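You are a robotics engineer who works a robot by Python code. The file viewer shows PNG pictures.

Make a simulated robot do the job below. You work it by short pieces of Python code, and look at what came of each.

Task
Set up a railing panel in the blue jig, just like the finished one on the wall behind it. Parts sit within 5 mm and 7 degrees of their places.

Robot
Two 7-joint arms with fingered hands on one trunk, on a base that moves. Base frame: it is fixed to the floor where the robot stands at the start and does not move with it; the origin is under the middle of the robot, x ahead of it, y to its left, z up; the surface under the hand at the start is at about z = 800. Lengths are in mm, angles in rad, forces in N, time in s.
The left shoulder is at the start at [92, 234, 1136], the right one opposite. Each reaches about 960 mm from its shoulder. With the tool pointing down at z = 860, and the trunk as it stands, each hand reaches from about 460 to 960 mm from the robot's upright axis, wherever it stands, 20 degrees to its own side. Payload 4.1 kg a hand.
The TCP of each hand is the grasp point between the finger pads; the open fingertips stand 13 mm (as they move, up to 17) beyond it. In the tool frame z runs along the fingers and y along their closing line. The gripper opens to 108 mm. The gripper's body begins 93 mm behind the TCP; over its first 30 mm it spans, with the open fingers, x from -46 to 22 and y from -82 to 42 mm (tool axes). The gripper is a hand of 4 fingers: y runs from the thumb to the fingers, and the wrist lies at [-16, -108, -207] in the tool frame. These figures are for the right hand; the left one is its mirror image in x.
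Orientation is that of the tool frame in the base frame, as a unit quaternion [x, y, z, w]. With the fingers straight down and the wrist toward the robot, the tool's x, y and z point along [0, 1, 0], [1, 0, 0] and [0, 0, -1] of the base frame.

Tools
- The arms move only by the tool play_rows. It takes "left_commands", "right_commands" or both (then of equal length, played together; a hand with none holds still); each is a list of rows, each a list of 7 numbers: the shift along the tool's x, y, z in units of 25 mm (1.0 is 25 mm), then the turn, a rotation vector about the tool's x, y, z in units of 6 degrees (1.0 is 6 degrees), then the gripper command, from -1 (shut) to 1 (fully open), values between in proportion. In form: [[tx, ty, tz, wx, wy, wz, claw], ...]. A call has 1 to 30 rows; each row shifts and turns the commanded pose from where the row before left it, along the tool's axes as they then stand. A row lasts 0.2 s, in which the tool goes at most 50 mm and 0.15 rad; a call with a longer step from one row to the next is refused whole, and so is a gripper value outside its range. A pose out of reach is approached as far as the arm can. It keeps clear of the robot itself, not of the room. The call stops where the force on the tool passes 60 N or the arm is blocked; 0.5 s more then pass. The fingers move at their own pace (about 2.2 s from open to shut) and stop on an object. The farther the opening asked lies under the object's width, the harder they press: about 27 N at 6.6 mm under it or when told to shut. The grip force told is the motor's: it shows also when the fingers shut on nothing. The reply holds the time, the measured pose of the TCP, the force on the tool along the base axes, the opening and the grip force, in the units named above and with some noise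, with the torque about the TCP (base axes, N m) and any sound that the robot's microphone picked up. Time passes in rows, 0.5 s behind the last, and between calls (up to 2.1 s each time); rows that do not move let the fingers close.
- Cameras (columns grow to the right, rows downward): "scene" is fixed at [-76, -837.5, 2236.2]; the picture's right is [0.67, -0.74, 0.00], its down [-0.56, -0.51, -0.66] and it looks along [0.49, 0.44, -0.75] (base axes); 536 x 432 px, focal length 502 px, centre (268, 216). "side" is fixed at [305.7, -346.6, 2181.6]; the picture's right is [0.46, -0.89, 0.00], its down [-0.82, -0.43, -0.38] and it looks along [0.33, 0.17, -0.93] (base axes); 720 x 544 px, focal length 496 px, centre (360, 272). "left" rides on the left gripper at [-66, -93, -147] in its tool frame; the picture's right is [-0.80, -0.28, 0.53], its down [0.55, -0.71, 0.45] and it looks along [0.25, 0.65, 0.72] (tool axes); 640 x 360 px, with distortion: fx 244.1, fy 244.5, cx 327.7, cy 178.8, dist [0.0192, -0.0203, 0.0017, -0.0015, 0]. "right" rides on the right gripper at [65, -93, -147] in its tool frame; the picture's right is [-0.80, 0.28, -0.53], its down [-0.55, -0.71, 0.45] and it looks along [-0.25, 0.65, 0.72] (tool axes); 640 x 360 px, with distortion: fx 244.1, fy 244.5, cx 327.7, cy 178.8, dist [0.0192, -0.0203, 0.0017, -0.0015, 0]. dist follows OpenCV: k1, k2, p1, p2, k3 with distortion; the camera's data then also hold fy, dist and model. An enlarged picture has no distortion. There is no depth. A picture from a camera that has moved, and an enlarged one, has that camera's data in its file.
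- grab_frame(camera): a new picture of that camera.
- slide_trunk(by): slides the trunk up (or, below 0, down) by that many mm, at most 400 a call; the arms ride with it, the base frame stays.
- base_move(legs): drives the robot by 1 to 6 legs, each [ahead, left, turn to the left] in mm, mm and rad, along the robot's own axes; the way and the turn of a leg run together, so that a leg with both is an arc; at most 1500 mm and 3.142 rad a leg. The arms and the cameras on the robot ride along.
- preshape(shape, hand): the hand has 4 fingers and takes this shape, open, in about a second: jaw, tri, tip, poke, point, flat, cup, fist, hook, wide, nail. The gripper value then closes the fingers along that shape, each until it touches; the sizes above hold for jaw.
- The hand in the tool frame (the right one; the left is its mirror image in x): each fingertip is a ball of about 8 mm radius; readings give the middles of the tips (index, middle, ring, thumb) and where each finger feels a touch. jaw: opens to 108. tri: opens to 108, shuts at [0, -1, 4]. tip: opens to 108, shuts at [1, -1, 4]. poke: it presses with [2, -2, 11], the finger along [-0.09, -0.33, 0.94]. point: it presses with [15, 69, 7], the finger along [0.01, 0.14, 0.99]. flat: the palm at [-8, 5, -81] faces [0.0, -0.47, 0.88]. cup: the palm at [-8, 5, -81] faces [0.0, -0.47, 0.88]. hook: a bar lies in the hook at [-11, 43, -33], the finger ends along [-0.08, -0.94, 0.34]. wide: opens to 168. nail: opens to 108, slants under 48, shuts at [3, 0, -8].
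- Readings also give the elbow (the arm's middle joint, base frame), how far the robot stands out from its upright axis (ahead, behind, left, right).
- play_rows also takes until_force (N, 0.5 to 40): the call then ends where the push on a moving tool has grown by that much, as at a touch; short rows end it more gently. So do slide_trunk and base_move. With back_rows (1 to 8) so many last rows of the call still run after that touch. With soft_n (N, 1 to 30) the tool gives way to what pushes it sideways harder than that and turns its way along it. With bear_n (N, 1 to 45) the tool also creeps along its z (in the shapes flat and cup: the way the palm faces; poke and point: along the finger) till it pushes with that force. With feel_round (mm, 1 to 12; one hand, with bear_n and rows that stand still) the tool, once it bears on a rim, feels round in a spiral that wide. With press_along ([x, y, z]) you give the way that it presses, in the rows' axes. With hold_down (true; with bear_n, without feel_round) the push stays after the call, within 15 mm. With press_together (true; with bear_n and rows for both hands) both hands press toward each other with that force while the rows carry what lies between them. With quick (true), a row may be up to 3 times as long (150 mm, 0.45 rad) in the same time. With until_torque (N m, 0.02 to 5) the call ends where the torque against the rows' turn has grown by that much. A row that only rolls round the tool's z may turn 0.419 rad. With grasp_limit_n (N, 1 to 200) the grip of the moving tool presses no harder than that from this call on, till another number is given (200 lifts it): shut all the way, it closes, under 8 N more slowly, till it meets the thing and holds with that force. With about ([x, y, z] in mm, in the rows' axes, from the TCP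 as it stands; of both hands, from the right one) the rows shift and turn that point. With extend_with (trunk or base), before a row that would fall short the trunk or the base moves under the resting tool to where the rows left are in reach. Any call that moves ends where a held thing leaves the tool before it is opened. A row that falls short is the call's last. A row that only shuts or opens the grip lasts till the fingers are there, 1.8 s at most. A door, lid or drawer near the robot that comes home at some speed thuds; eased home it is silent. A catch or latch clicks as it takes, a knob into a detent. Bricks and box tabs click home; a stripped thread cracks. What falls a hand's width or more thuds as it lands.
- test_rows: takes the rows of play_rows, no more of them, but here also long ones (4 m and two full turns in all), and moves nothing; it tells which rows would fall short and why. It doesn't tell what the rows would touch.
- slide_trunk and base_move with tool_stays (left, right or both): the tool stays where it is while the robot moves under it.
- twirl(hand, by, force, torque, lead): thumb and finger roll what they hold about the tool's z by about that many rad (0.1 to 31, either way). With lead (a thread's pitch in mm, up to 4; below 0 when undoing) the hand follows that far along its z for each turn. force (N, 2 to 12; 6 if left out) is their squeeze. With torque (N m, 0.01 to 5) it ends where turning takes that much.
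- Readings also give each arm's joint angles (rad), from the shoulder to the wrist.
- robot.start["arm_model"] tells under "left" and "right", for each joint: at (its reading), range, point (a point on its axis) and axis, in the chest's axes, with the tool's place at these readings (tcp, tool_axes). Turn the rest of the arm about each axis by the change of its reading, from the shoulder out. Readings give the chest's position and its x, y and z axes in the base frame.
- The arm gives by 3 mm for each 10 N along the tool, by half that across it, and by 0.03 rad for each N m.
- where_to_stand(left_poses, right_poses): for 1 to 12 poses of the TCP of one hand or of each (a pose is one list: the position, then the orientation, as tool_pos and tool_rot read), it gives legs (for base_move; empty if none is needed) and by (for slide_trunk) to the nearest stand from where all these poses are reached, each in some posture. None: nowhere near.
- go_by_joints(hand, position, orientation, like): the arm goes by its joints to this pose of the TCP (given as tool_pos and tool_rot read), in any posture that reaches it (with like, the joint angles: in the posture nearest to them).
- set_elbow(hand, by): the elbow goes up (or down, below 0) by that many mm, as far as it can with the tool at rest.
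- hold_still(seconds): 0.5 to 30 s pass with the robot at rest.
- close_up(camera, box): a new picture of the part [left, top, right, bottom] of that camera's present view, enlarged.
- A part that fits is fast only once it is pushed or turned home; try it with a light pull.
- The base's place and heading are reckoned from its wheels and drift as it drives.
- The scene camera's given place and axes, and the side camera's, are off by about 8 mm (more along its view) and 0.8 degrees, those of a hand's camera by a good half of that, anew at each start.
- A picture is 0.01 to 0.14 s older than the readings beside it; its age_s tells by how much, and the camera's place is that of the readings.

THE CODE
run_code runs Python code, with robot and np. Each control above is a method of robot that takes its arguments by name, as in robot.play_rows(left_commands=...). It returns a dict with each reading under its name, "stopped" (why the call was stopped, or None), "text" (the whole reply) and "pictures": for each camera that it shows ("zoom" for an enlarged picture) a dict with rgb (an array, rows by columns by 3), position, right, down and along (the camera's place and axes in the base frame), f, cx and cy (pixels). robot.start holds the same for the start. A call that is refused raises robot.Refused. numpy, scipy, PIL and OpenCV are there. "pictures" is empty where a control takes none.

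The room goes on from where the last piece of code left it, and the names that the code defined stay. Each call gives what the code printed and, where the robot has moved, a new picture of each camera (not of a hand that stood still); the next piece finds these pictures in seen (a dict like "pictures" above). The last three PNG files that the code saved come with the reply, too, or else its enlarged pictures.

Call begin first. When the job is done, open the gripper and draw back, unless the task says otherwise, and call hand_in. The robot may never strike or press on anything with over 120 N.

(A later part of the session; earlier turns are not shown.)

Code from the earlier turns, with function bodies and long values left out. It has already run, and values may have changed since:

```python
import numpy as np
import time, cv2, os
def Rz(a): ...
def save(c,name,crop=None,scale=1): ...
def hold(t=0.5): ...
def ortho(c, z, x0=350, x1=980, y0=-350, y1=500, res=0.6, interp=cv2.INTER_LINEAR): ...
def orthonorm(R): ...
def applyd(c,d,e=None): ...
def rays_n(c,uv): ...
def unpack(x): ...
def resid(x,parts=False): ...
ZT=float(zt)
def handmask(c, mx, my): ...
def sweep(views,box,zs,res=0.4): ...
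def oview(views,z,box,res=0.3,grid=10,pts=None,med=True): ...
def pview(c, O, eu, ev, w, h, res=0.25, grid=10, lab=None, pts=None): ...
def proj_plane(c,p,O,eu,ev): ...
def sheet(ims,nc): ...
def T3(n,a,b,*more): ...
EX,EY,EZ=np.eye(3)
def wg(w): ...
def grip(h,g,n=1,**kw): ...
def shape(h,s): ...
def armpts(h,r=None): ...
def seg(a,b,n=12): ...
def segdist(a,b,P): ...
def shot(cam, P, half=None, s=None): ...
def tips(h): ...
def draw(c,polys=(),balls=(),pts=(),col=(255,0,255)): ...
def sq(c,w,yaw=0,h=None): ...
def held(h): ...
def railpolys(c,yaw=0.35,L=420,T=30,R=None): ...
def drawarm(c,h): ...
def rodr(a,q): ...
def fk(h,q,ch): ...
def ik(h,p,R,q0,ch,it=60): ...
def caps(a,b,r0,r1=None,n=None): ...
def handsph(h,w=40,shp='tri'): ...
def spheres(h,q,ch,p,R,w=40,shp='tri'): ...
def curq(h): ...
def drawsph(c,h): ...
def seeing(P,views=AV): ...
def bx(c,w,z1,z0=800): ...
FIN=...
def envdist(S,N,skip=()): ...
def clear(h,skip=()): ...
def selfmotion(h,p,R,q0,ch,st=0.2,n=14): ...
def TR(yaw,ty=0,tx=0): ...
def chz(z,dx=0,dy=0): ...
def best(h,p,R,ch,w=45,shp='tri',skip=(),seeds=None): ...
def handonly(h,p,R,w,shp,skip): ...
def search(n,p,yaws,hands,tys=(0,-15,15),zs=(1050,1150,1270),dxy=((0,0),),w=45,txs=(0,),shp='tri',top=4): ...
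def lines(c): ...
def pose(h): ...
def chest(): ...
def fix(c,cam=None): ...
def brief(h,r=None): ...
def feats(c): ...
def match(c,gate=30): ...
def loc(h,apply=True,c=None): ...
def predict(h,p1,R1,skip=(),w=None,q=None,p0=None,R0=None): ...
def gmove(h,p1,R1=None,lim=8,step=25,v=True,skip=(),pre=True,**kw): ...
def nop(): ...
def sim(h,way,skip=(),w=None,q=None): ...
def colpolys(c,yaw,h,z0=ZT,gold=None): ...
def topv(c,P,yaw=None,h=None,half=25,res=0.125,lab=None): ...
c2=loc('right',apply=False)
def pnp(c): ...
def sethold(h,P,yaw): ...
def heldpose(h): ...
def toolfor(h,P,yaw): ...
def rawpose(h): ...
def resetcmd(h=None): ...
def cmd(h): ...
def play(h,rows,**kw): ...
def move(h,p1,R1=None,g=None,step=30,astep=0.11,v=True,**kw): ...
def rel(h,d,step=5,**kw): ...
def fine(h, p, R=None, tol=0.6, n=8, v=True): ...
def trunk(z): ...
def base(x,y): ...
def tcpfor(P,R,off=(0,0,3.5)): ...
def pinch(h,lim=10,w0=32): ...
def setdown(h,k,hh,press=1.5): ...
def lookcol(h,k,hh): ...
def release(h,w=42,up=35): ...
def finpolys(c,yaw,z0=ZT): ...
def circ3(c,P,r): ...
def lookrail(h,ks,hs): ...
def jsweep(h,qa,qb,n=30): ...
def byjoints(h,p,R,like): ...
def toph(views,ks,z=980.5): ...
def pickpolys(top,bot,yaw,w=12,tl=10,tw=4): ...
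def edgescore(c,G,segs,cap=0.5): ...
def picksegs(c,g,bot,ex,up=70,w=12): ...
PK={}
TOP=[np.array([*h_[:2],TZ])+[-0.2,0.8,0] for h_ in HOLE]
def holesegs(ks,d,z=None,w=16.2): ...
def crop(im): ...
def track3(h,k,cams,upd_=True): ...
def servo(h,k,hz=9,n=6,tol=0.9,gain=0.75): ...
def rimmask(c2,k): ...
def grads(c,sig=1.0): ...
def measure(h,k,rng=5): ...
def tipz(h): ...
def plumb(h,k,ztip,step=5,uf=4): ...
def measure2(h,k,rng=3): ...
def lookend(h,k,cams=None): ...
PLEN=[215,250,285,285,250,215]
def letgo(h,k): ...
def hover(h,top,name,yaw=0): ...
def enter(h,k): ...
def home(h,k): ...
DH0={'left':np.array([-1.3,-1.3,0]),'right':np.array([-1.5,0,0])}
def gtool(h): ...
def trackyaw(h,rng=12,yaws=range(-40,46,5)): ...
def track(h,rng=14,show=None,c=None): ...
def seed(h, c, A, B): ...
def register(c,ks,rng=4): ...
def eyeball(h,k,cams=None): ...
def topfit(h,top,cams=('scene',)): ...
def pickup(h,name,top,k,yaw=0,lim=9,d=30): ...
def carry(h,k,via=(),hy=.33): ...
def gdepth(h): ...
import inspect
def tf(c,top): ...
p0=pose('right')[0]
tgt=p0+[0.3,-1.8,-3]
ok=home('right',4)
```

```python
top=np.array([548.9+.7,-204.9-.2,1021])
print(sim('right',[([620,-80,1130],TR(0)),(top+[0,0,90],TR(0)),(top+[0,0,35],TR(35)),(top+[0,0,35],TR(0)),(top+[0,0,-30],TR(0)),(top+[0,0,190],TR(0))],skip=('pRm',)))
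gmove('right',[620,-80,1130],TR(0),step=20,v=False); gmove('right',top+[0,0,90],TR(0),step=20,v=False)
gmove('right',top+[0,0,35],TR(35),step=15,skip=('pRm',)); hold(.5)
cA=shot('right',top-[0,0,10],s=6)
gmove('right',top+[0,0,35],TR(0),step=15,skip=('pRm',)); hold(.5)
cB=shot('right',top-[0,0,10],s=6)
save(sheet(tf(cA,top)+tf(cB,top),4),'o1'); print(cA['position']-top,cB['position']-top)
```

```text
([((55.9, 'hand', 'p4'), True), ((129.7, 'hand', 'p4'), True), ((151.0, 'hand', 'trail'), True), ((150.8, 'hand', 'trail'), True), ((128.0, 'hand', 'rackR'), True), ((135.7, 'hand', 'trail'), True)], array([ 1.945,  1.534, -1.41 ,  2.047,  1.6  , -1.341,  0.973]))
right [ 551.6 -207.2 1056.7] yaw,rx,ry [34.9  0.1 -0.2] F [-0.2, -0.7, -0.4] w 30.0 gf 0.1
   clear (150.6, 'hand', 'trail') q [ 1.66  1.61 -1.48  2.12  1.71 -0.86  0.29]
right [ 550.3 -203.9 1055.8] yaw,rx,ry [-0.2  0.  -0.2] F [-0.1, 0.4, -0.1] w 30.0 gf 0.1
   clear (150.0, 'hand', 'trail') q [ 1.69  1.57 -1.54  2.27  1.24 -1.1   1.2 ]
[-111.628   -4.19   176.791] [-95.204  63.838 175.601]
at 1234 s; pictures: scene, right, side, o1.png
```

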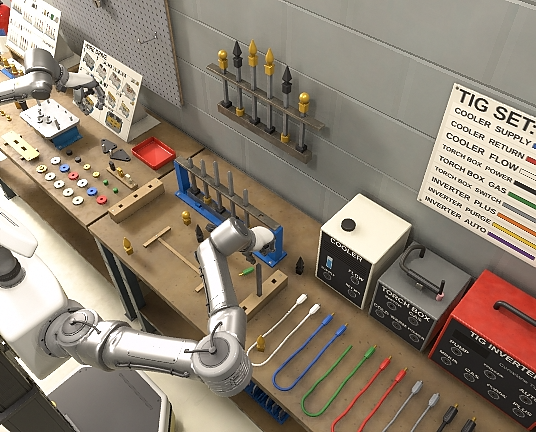

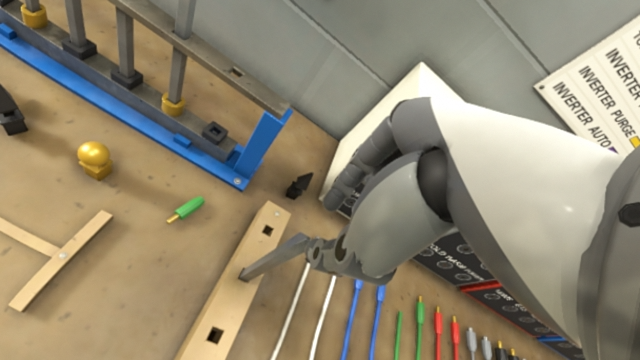

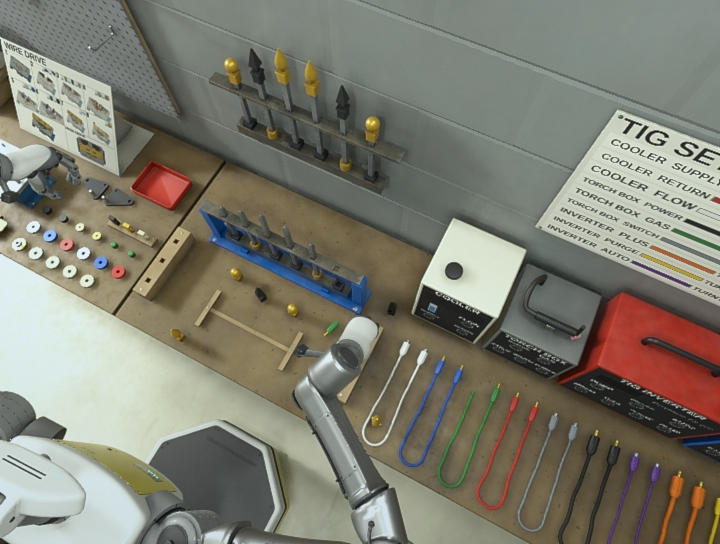

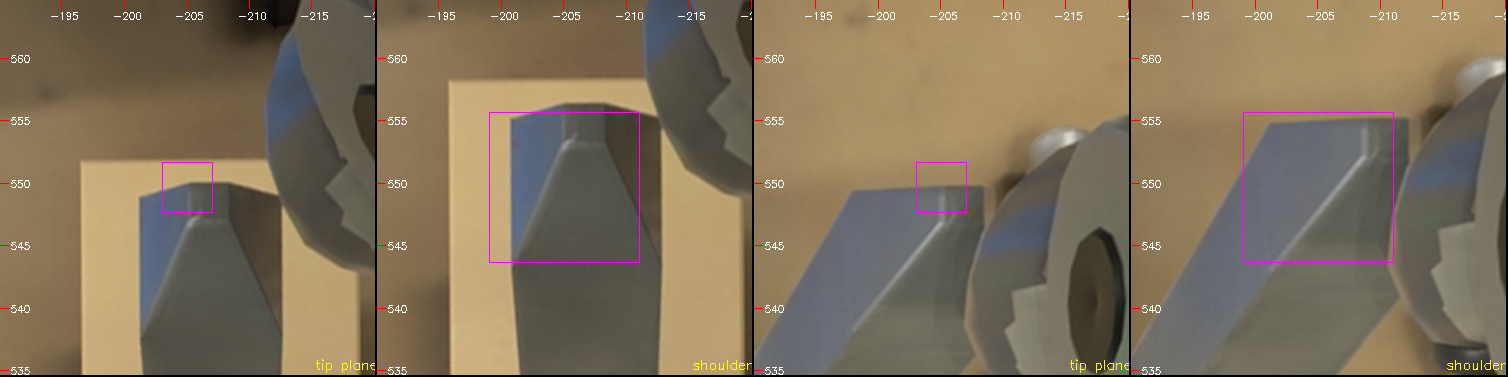

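```python
top=np.array([548.4,-206.8,1021])
pickup('right','pRm',top,5,yaw=0,lim=13,d=27)
save(gdepth('right'),'o2'); brief('right'); print(tipz('right'))
```

```text
(130.0, 'hand', 'rackR')
[[0.1, 5.9, 4.2], None, None, [0.6, -6.8, 2.7]] 12.3
[[-0.2, 5.7, 3.5], None, None, [0.4, -6.1, 1.8]] [[0.9, 10.4, 4.1], [-0.2, -12.1, 1.8]] [0.09, -0.07, 0.33] 10.3
L 184.6513206129896
[[1.5, 5.3, 4.0], None, None, [0.5, -6.3, 3.1]] [[0.9, 10.4, 4.1], [-0.2, -12.1, 1.8]] [0.09, -0.11, -2.4] 10.4
[[1.6, 5.4, 4.3], None, None, [-0.2, -7.1, 2.6]] [[0.9, 10.4, 4.1], [-0.6, -12.4, 2.9]] [0.23, -0.11, -2.06] 10.1
[[1.8, 4.9, 4.2], None, None, [1.0, -7.6, 3.5]] [[2.3, 10.4, 4.1], [-0.6, -12.4, 2.9]] [0.16, 0.02, -2.29] 9.1
right [ 549.4 -209.6 1061.7] yaw,rx,ry [0.  0.2 0.2] F [0.0, 0.0, -2.5] w 9.1 gf 13.1
874.4160676316178
at 1256 s; pictures: scene, right, side, o2.png
```

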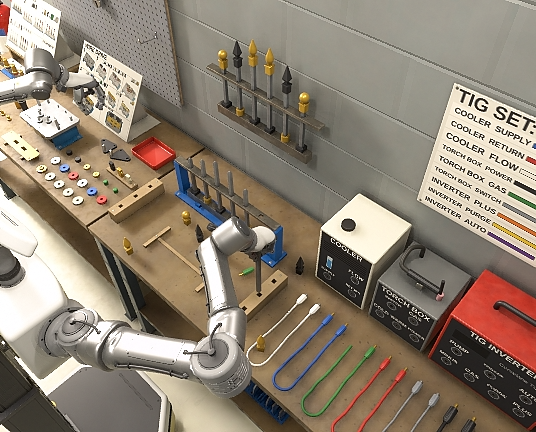

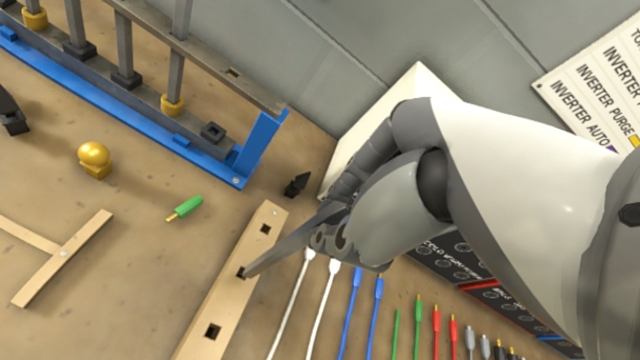

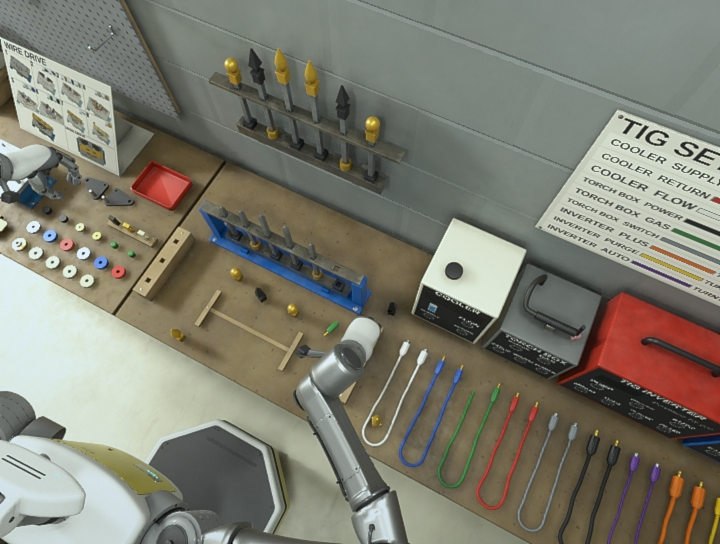

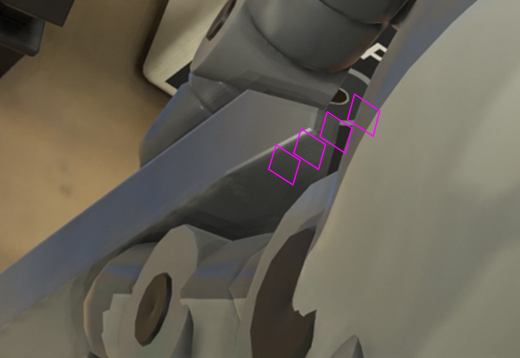

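```python
for i in range(3):
    r=hold(1.5); print(r['right_touch'],r['right_fingertips'][0::3],r['right_width'])
track('right',14); save(sheet([crop(PK['right']['im']),gdepth('right')],2),'o1')
```

```text
[[2.4, 5.0, 4.0], None, None, [1.4, -7.4, 3.2]] [[2.3, 10.4, 4.1], [-0.6, -12.4, 2.9]] 9.1
[[1.1, 6.6, 3.5], None, None, [0.7, -5.6, 2.5]] [[2.3, 10.4, 4.1], [-0.5, -11.4, 2.2]] 9.8
[[1.9, 5.1, 4.0], None, None, [1.2, -5.2, 3.1]] [[2.3, 10.4, 4.1], [-0.5, -11.4, 2.2]] 10.1
  tip tool [  0.9  -9.  188. ] world [ 539.6 -207.8  873.8] lean [ 3.01 -0.06] yaw 2.3 score 2.44
at 1260 s; pictures: scene, side, o1.png
```

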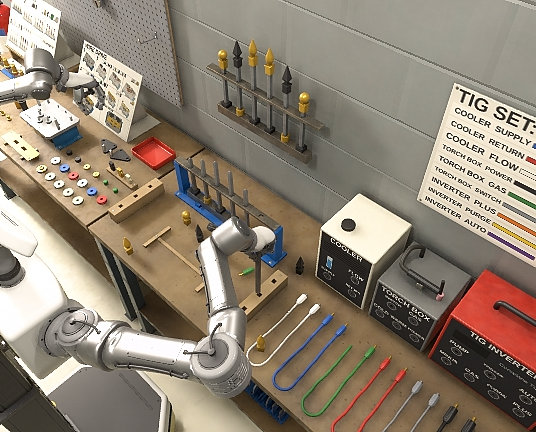

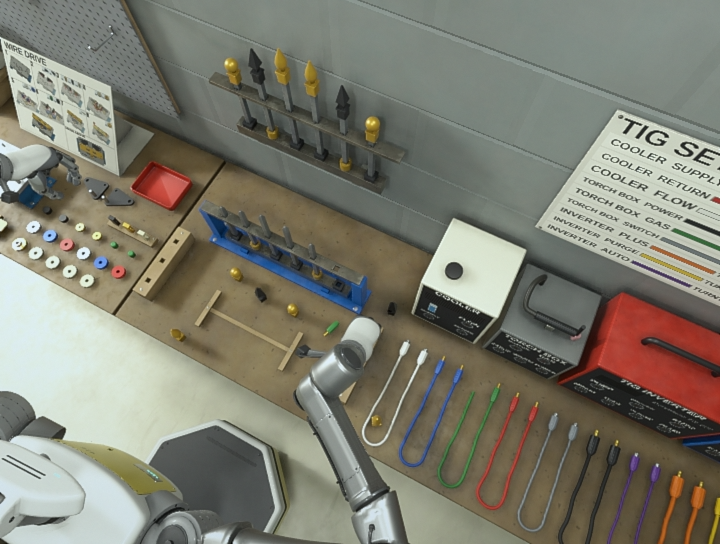

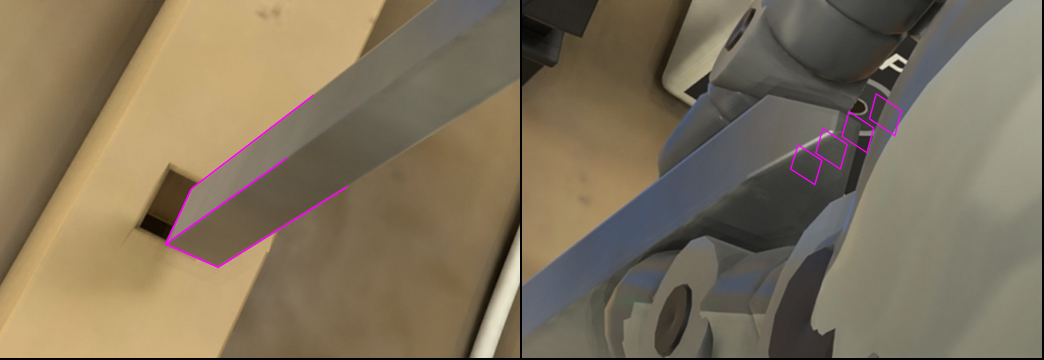

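```python
PK['right']['L']+=2.5; PK['right']['bot']=PK['right']['bot']+np.array([0,0,2.5])
e=carry('right',5,via=[(640,-75)])
```

```text
[[0.9, 4.3, 4.0], None, None, [0.9, -5.3, 2.5]]
  tip tool [ -2.   -6.2 190.3] world [ 730.6  -58.6 1019.5] lean [1.74 1.07] yaw 3.8 score 2.19
off [ 0.8 -0.7] predicted tip-hole [-0.5  1.4  9.4]
at 1283 s; pictures: scene, right, side, o2.png, o1.png
```

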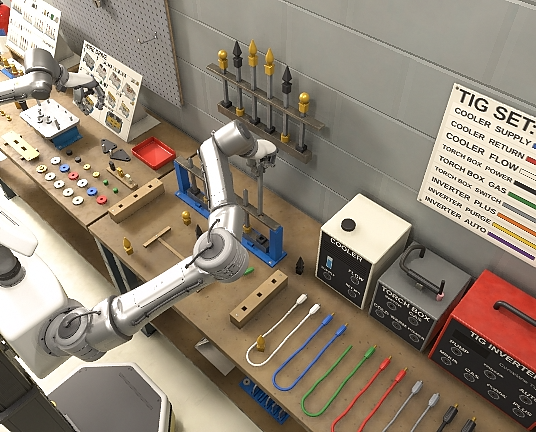

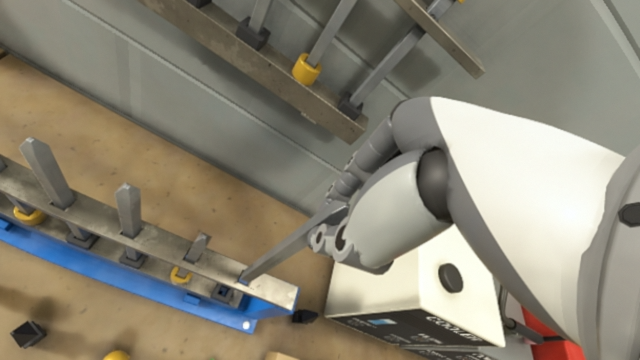

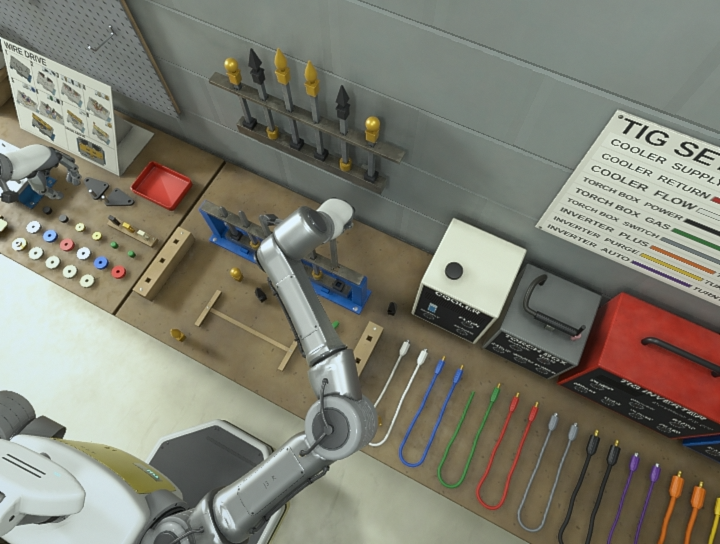

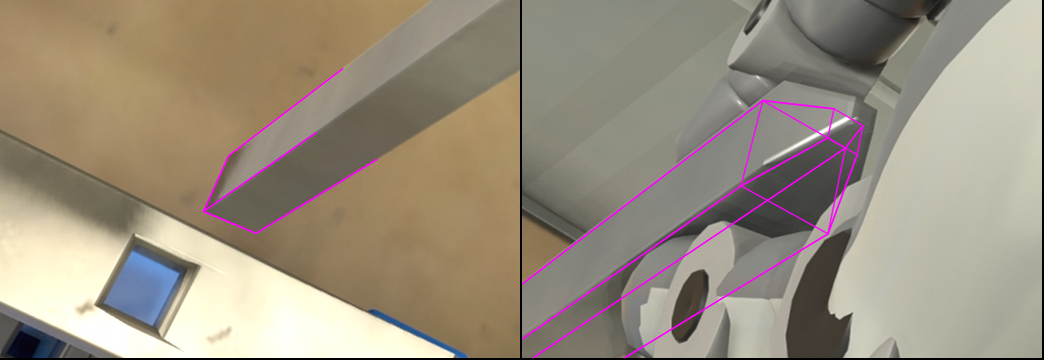

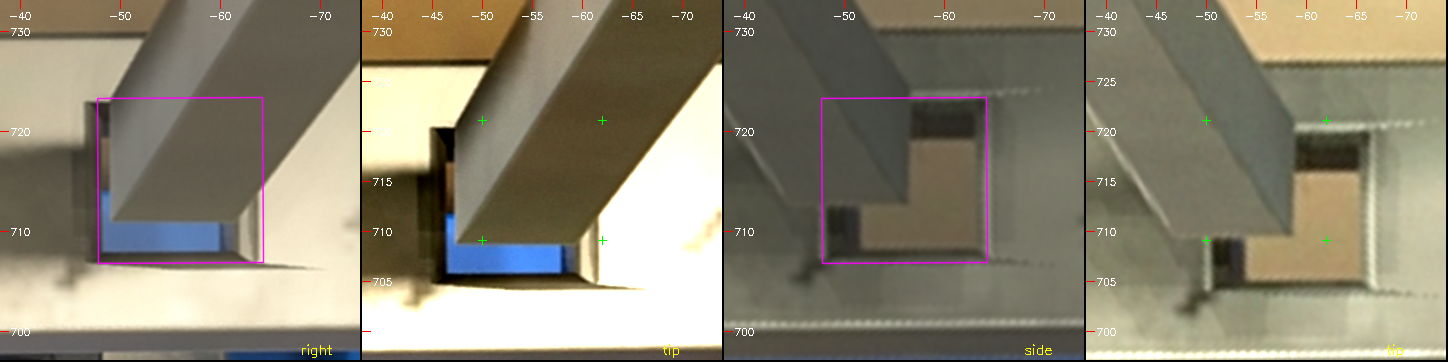

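```python
PK['right']['L']-=1.5; PK['right']['bot']=PK['right']['bot']-np.array([0,0,1.5])
p0=pose('right')[0]; tgt=p0+[0.3,-2.2,-4]
move('right',tgt,step=2); fine('right',tgt,tol=.6,n=4); hold(2)
print(enter('right',5)); save(gdepth('right'),'o2')
```

```text
right [ 720.8  -56.  1175.2] yaw,rx,ry [-3.   0.1 -0.1] F [-0.2, 0.1, -1.8] w 10.6 gf 13.6
right [ 723.   -56.4 1173. ] yaw,rx,ry [-3.   0.1 -0.1] F [0.5, -0.3, -2.0] w 10.6 gf 13.1
right [ 722.4  -57.3 1148.8] yaw,rx,ry [-3.   0.1 -0.1] F [-0.9, -0.2, -1.9] w 10.7 gf 12.5
tip z 959.9977077739852
right [ 716.4  -56.5 1129.4] yaw,rx,ry [-3.   0.1 -0.1] F [0.8, -0.2, -2.1] w 10.2 gf 13.0
right [ 716.7  -56.8 1053.5] yaw,rx,ry [-3.   0.1 -0.1] F [0.4, -0.2, -2.2] w 10.2 gf 12.6
tip z 864.1715205179755 hole [715.308 -56.797 857.   ]
True
at 1299 s; pictures: scene, right, side, o1.png, o2.png
```

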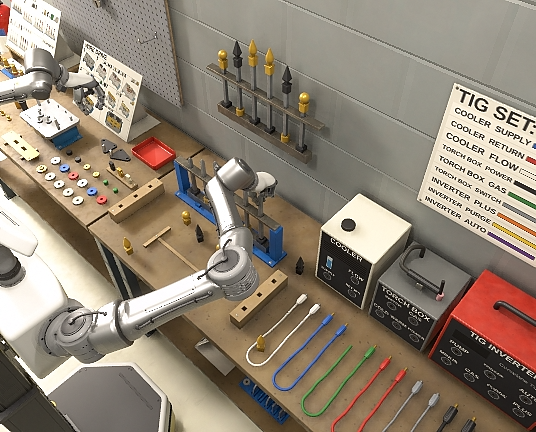

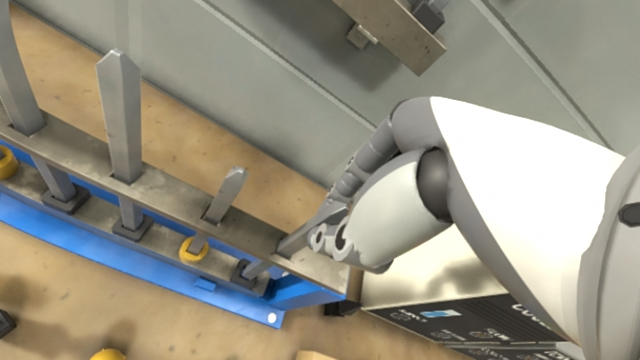

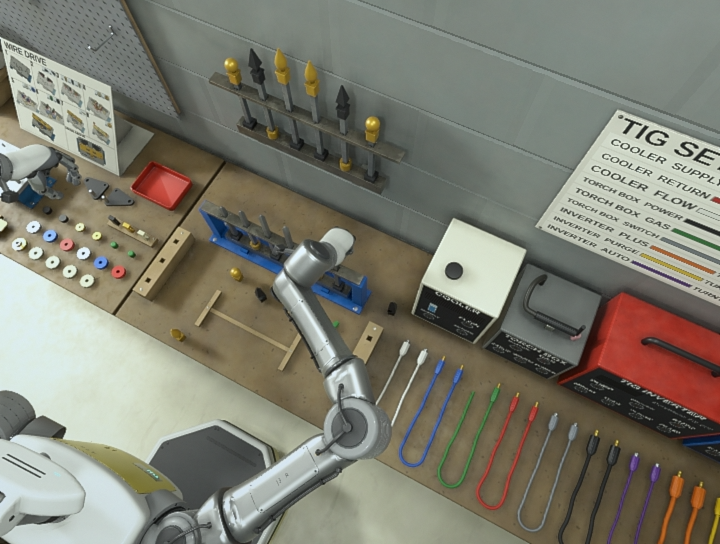

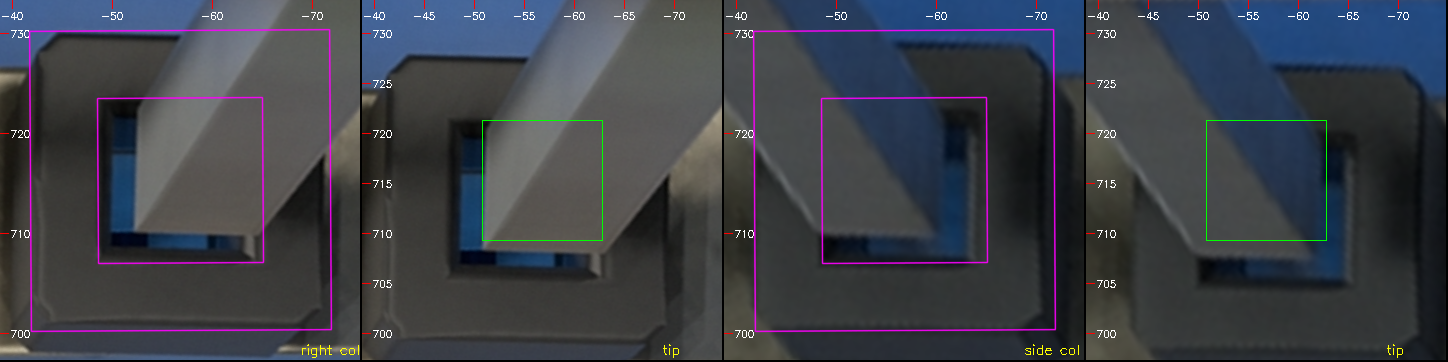

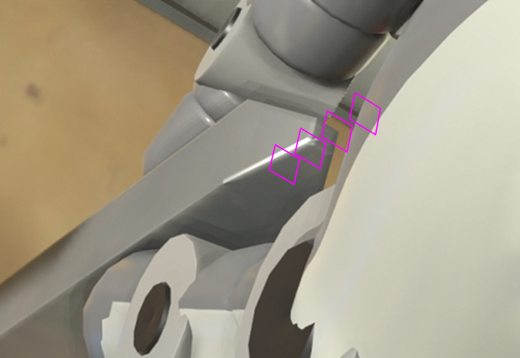

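```python
rel('right',[-0.9,0,-2],step=1.5,v=False)
ok=home('right',5); print(ok); save(gdepth('right'),'o2')
if ok: letgo('right',5); rel('right',[0,0,70],step=10)
```

```text
right [ 715.4  -58.  1015.2] yaw,rx,ry [-3.   0.1 -0.1] F [0.8, -1.3, -2.8] w 10.5 gf 13.0
tip z 825.8715205179757
right [714.4 -56.9 996.7] yaw,rx,ry [-3.   0.1 -0.1] F [1.1, 0.2, -1.3] w 10.6 gf 12.7 STOP stopped in row 16 (right hand): the force on the tool changed by as much as was asked; the commanded pose now 
tip z 807.3715205179757
[0.9, -0.13, -1.31] [[1.0, 5.3, 4.6], None, None, [1.2, -7.3, 2.5]]
True
right [ 714.1  -56.4 1125.7] yaw,rx,ry [-3.1  0.1 -0.1] F [-0.5, 0.0, 0.4] w 30.1 gf 0.1
at 1316 s; pictures: scene, right, side, o2.png
```

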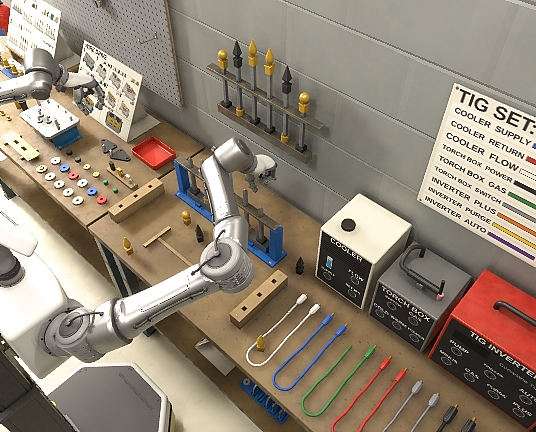

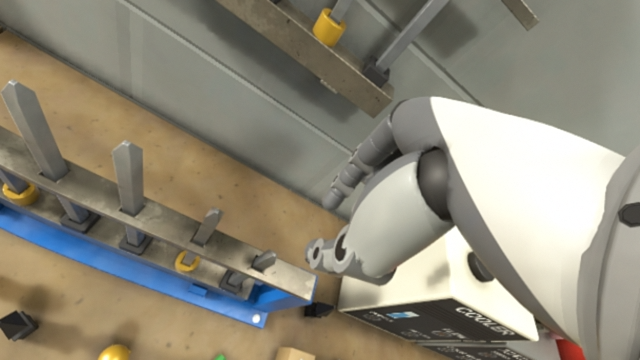

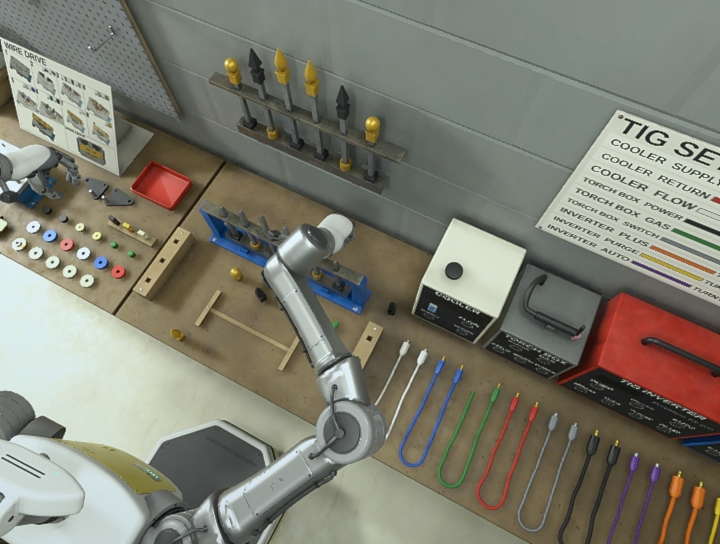

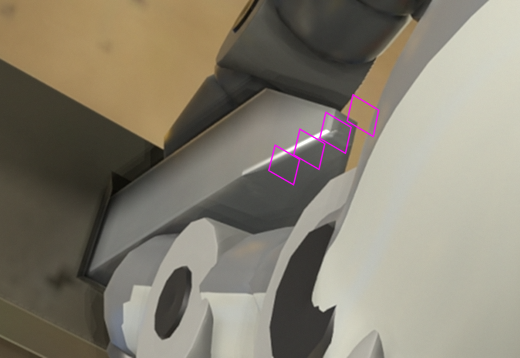

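```python
gmove('right',[560,-40,1130],TR(0),step=20); hold(.5)
ims=[]
for cam in ('right','scene'):
    row=[]
    for k in range(6):
        top=np.array([TOP[k][0],TOP[k][1],810.5+PLEN[k]])
        c=shot(cam,top-[0,0,20],s=6)
        im=pview(c,top-[0,0,20],-EY,EZ if 'EZ' in globals() else np.array([0,0,1.]),40,70,0.15,10,'%s %d'%(cam,k))
        row.append(im)
    ims+=row
save(sheet(ims,6),'o1')
print(FIN)
```

```text
right [ 559.9  -39.3 1130.1] yaw,rx,ry [ 0.1 -0.2 -0.3] F [0.8, -0.3, 1.3] w 30.1 gf 0.1
   clear (82.1, 'hand', 'p4') q [ 1.89  1.21 -1.46  2.19  1.37 -1.34  1.45]
{'spear1': ([589.6, 133.5], -23, 890), 'ball1': ([591.8, 24.9], 0, 864), 'flame1': ([380.4, 277.8], -9, 888), 'ball2': ([610, 230], 0, 865), 'spear2': ([728.7, -222], 9, 890), 'flame2': ([430.7, -323.7], 38, 888)}
at 1320 s; pictures: scene, right, side, o1.png
```

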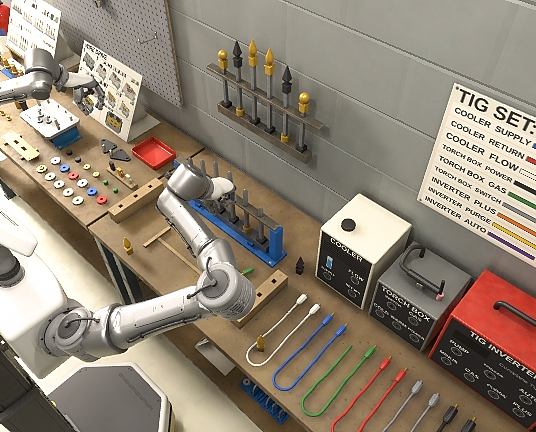

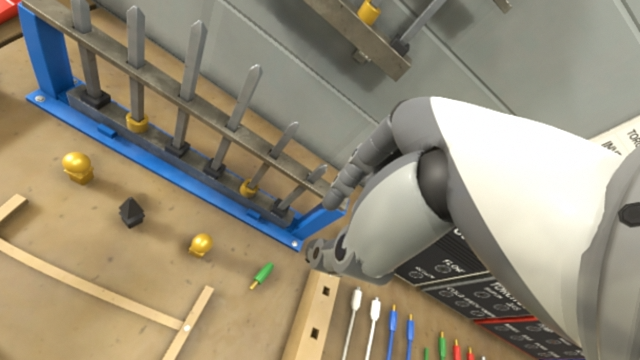

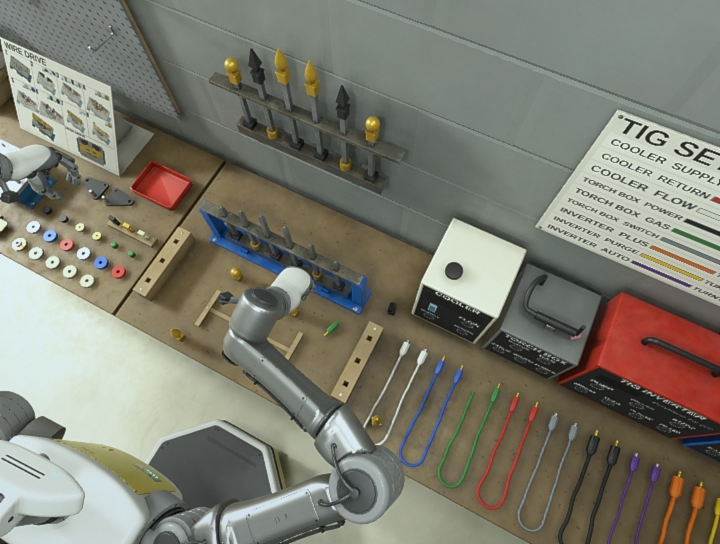

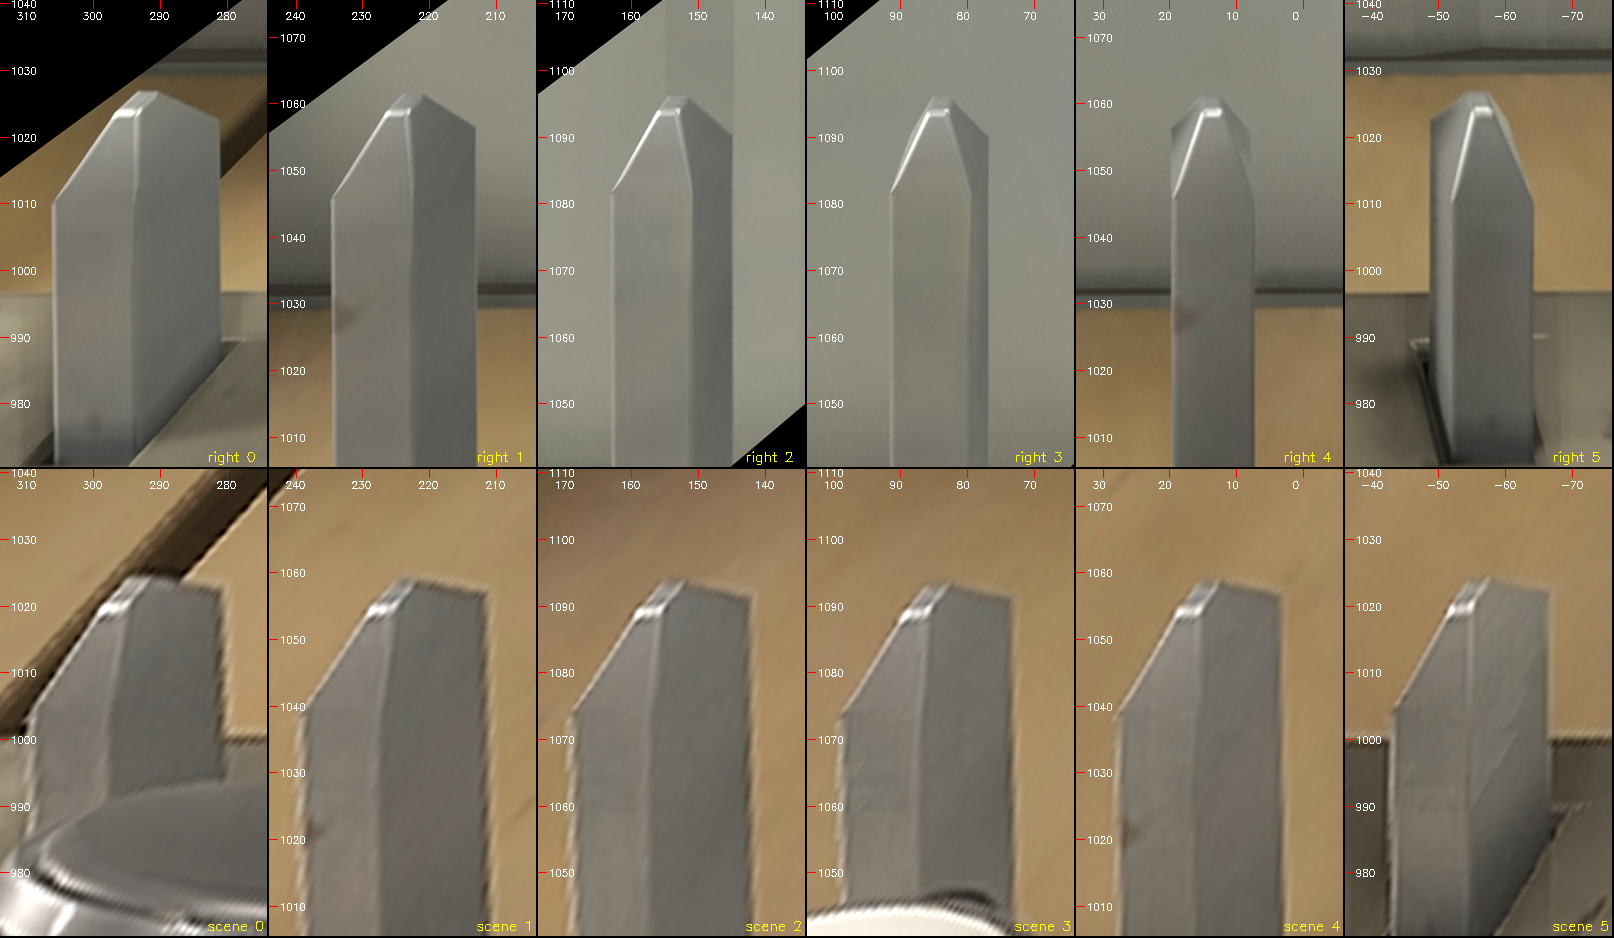

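```python
EZ=np.array([0,0,1.])
ims=[]
for n in ('spear1','ball1','ball2'):
    P=np.r_[FIN[n][0],840]; ims.append(crop(shot('right',P,s=6)))
for n in ('flame1','spear2','flame2'):
    P=np.r_[FIN[n][0],840]; c=shot('scene',P,s=10); ims.append(cv2.resize(c['rgb'],(520,int(520*c['rgb'].shape[0]/c['rgb'].shape[1]))))
save(sheet(ims,3),'o1')
c=shot('side',[920,120,1380],s=4); c2=shot('scene',[920,120,1380],s=4)
save(sheet([c['rgb'],c2['rgb']],2),'o2')
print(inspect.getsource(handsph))
```

```text
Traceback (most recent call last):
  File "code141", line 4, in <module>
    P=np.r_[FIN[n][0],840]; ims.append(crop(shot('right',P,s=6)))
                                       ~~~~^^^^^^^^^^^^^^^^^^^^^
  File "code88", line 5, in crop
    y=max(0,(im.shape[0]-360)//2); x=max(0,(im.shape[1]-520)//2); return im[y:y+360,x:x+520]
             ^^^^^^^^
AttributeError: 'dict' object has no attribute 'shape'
at 1320 s; pictures: 1977_zoom.png
```

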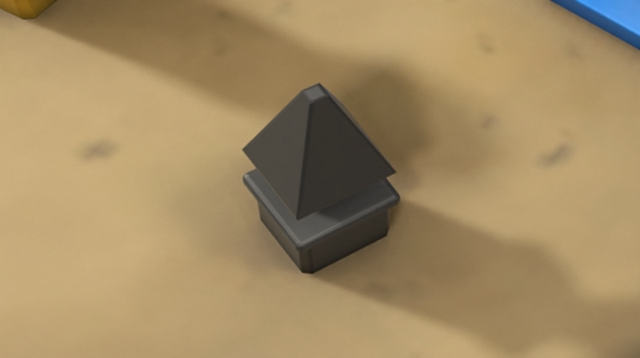

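```python
ims=[]
for n in ('spear1','ball1','ball2'):
    P=np.r_[FIN[n][0],840]; ims.append(crop(shot('right',P,s=6)['rgb']))
for n in ('flame1','spear2','flame2'):
    P=np.r_[FIN[n][0],840]; c=shot('scene',P,s=10); ims.append(cv2.resize(c['rgb'],(520,int(520*c['rgb'].shape[0]/c['rgb'].shape[1]))))
save(sheet(ims,3),'o1')
c=shot('side',[920,120,1380],s=4); c2=shot('scene',[920,120,1380],s=4)
save(sheet([c['rgb'],c2['rgb']],2),'o2')
```

```text
at 1320 s; pictures: o1.png, o2.png
```

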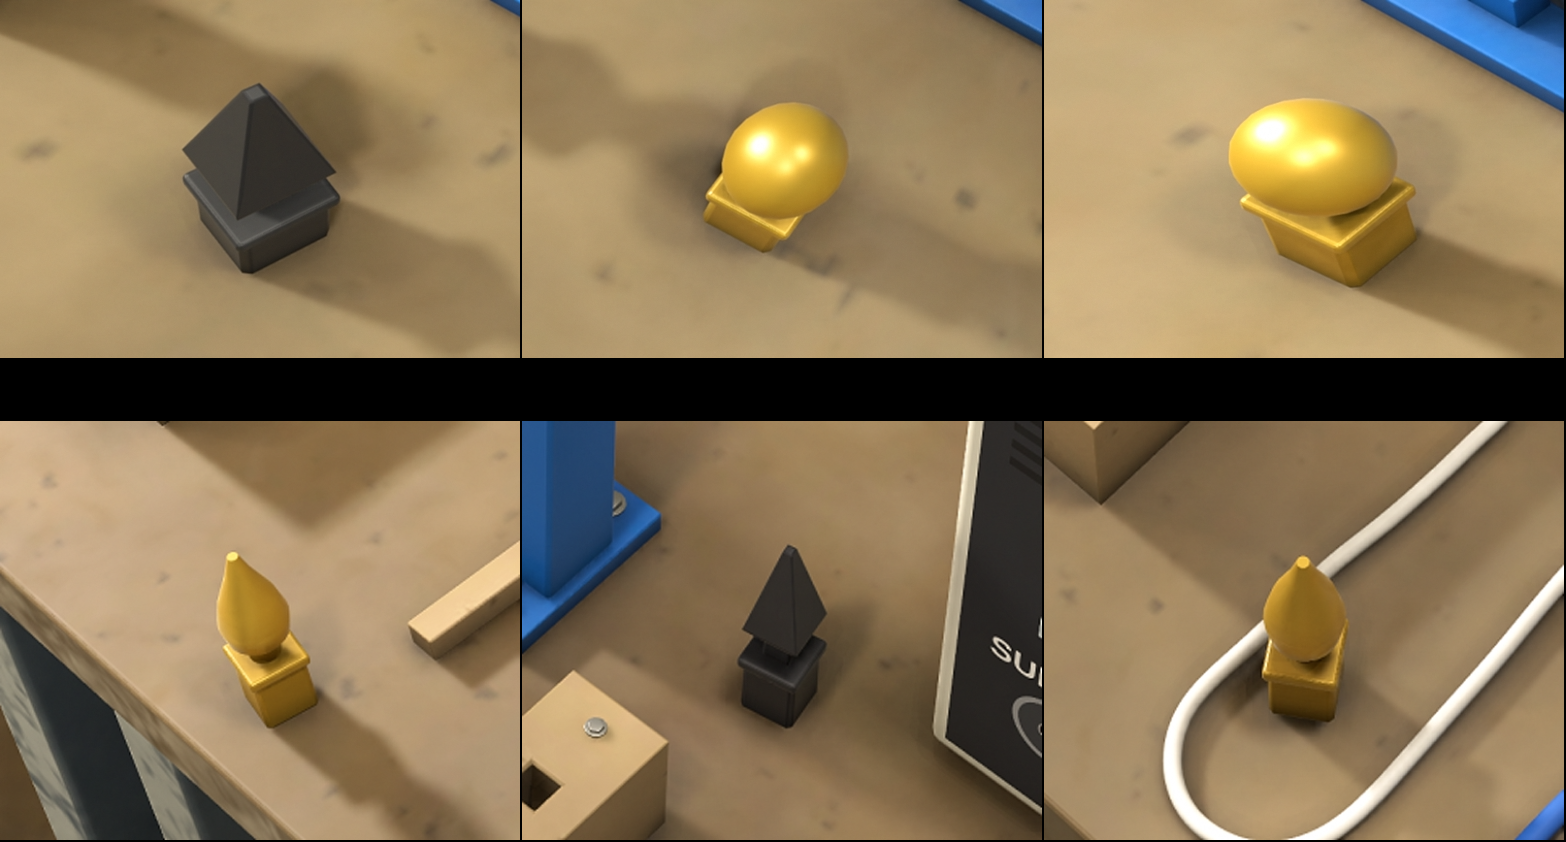

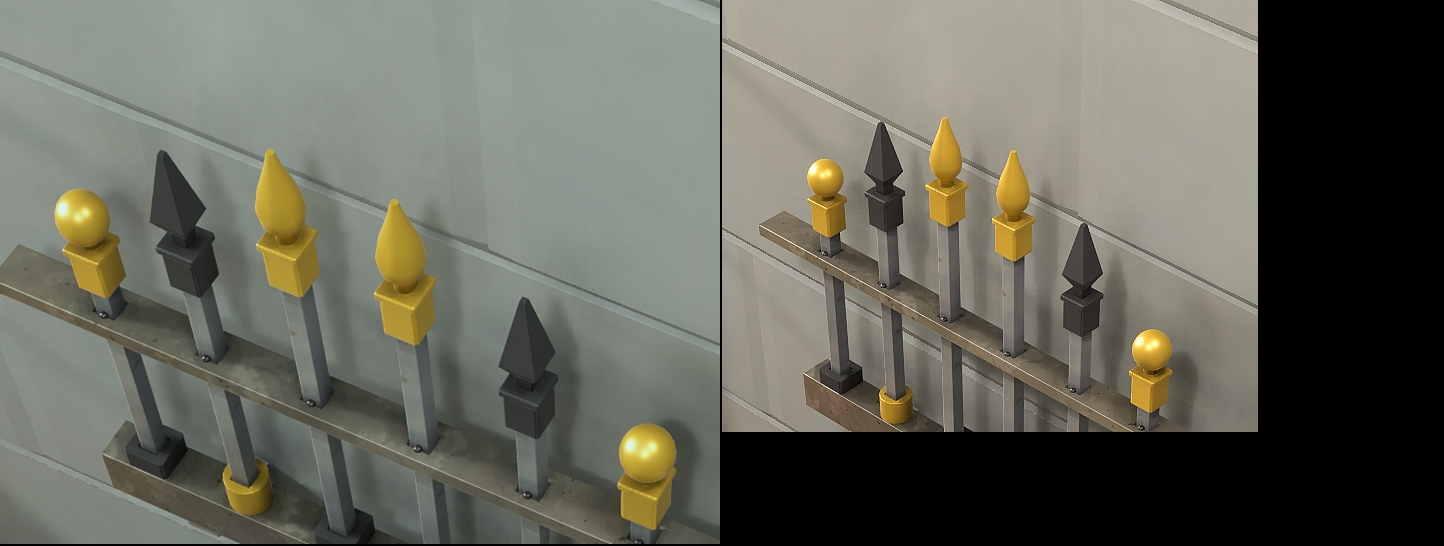

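```python
P=np.r_[FIN['ball1'][0],ZT+49]
print(sim('right',[(P+[0,0,200],TR(0)),(P+[0,0,50],TR(0)),(P,TR(0)),(P+[0,0,230],TR(0)),([715,-56,1100],TR(0)),([715,-56,1048],TR(0))],skip=('ball1','p5'),w=46))
nop()
```

```text
([((70.0, 'hand', 'p4'), True), ((55.2, 'hand', 'trail'), True), ((37.0, 'hand', 'table'), True), ((51.4, 'hand', 'table'), True), ((32.8, 'hand', 'p4'), True), ((56.0, 'hand', 'p4'), True)], array([ 1.715,  0.98 , -1.553,  1.689,  1.249, -1.112,  1.206]))
at 1320 s; pictures: none, as the robot has not moved
```

```python
shape('right','tri'); grip('right',wg(46))
FM=dict(ws=20.5,wl=23.5,zl0=26.5,zl1=30.,zb=49.,rb=14.75,zs=47.,wsp=22.,tsp=90.,zf=50.,rf=13.,tf=87.)
def fwire(c,kind,O,Rf):
    O=np.array(O,float); T=lambda Q: O+np.atleast_2d(Q)@Rf.T
    o=[T(sq([0,0,0],FM['ws'])),T(sq([0,0,FM['zl1']],FM['wl']))]
    if kind=='ball': o.append(circ3(c,T([0,0,FM['zb']])[0],FM['rb']))
    if kind=='spear':
        A=sq([0,0,FM['zs']],FM['wsp']); B=sq([0,0,FM['tsp']],3); o+=[T(A),T(B)]+[T([a,b]) for a,b in zip(A,B)]
    if kind=='flame':
        t=np.linspace(0,6.2832,40); o+=[T(np.c_[r*np.cos(t),r*np.sin(t),t*0+z]) for r,z in((FM['rf'],FM['zf']),(1.6,FM['tf']))]
    return o
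def fshow(h,kind,O,Rf,cams=None,name='o1'):
    ims=[]; cs=[]
    for cam in cams or (h,'side','scene'):
        c=shot(cam,np.array(O)+Rf@[0,0,35],s=6 if cam in('left','right') else 12); cs.append(c); im=draw(c,fwire(c,kind,O,Rf))
        ims.append(crop(im))
    save(sheet(ims,len(ims)),name); return cs
O=np.r_[FIN['ball1'][0],ZT]
gmove('right',O+[0,0,200],TR(0),step=20,v=False); gmove('right',O+[0,0,100],TR(0),step=15,skip=('ball1',)); hold(.5)
cs=fshow('right','ball',O,Rz(0))
```

```text
right [590.8  24.3 900.3] yaw,rx,ry [-0.1  0.2  0.2] F [0.2, 0.4, -0.5] w 46.7 gf 0.0
   clear (56.2, 'hand', 'trail') q [ 1.54  0.91 -1.66  2.11  0.82 -1.23  1.76]
at 1329 s; pictures: scene, right, side, o1.png
```

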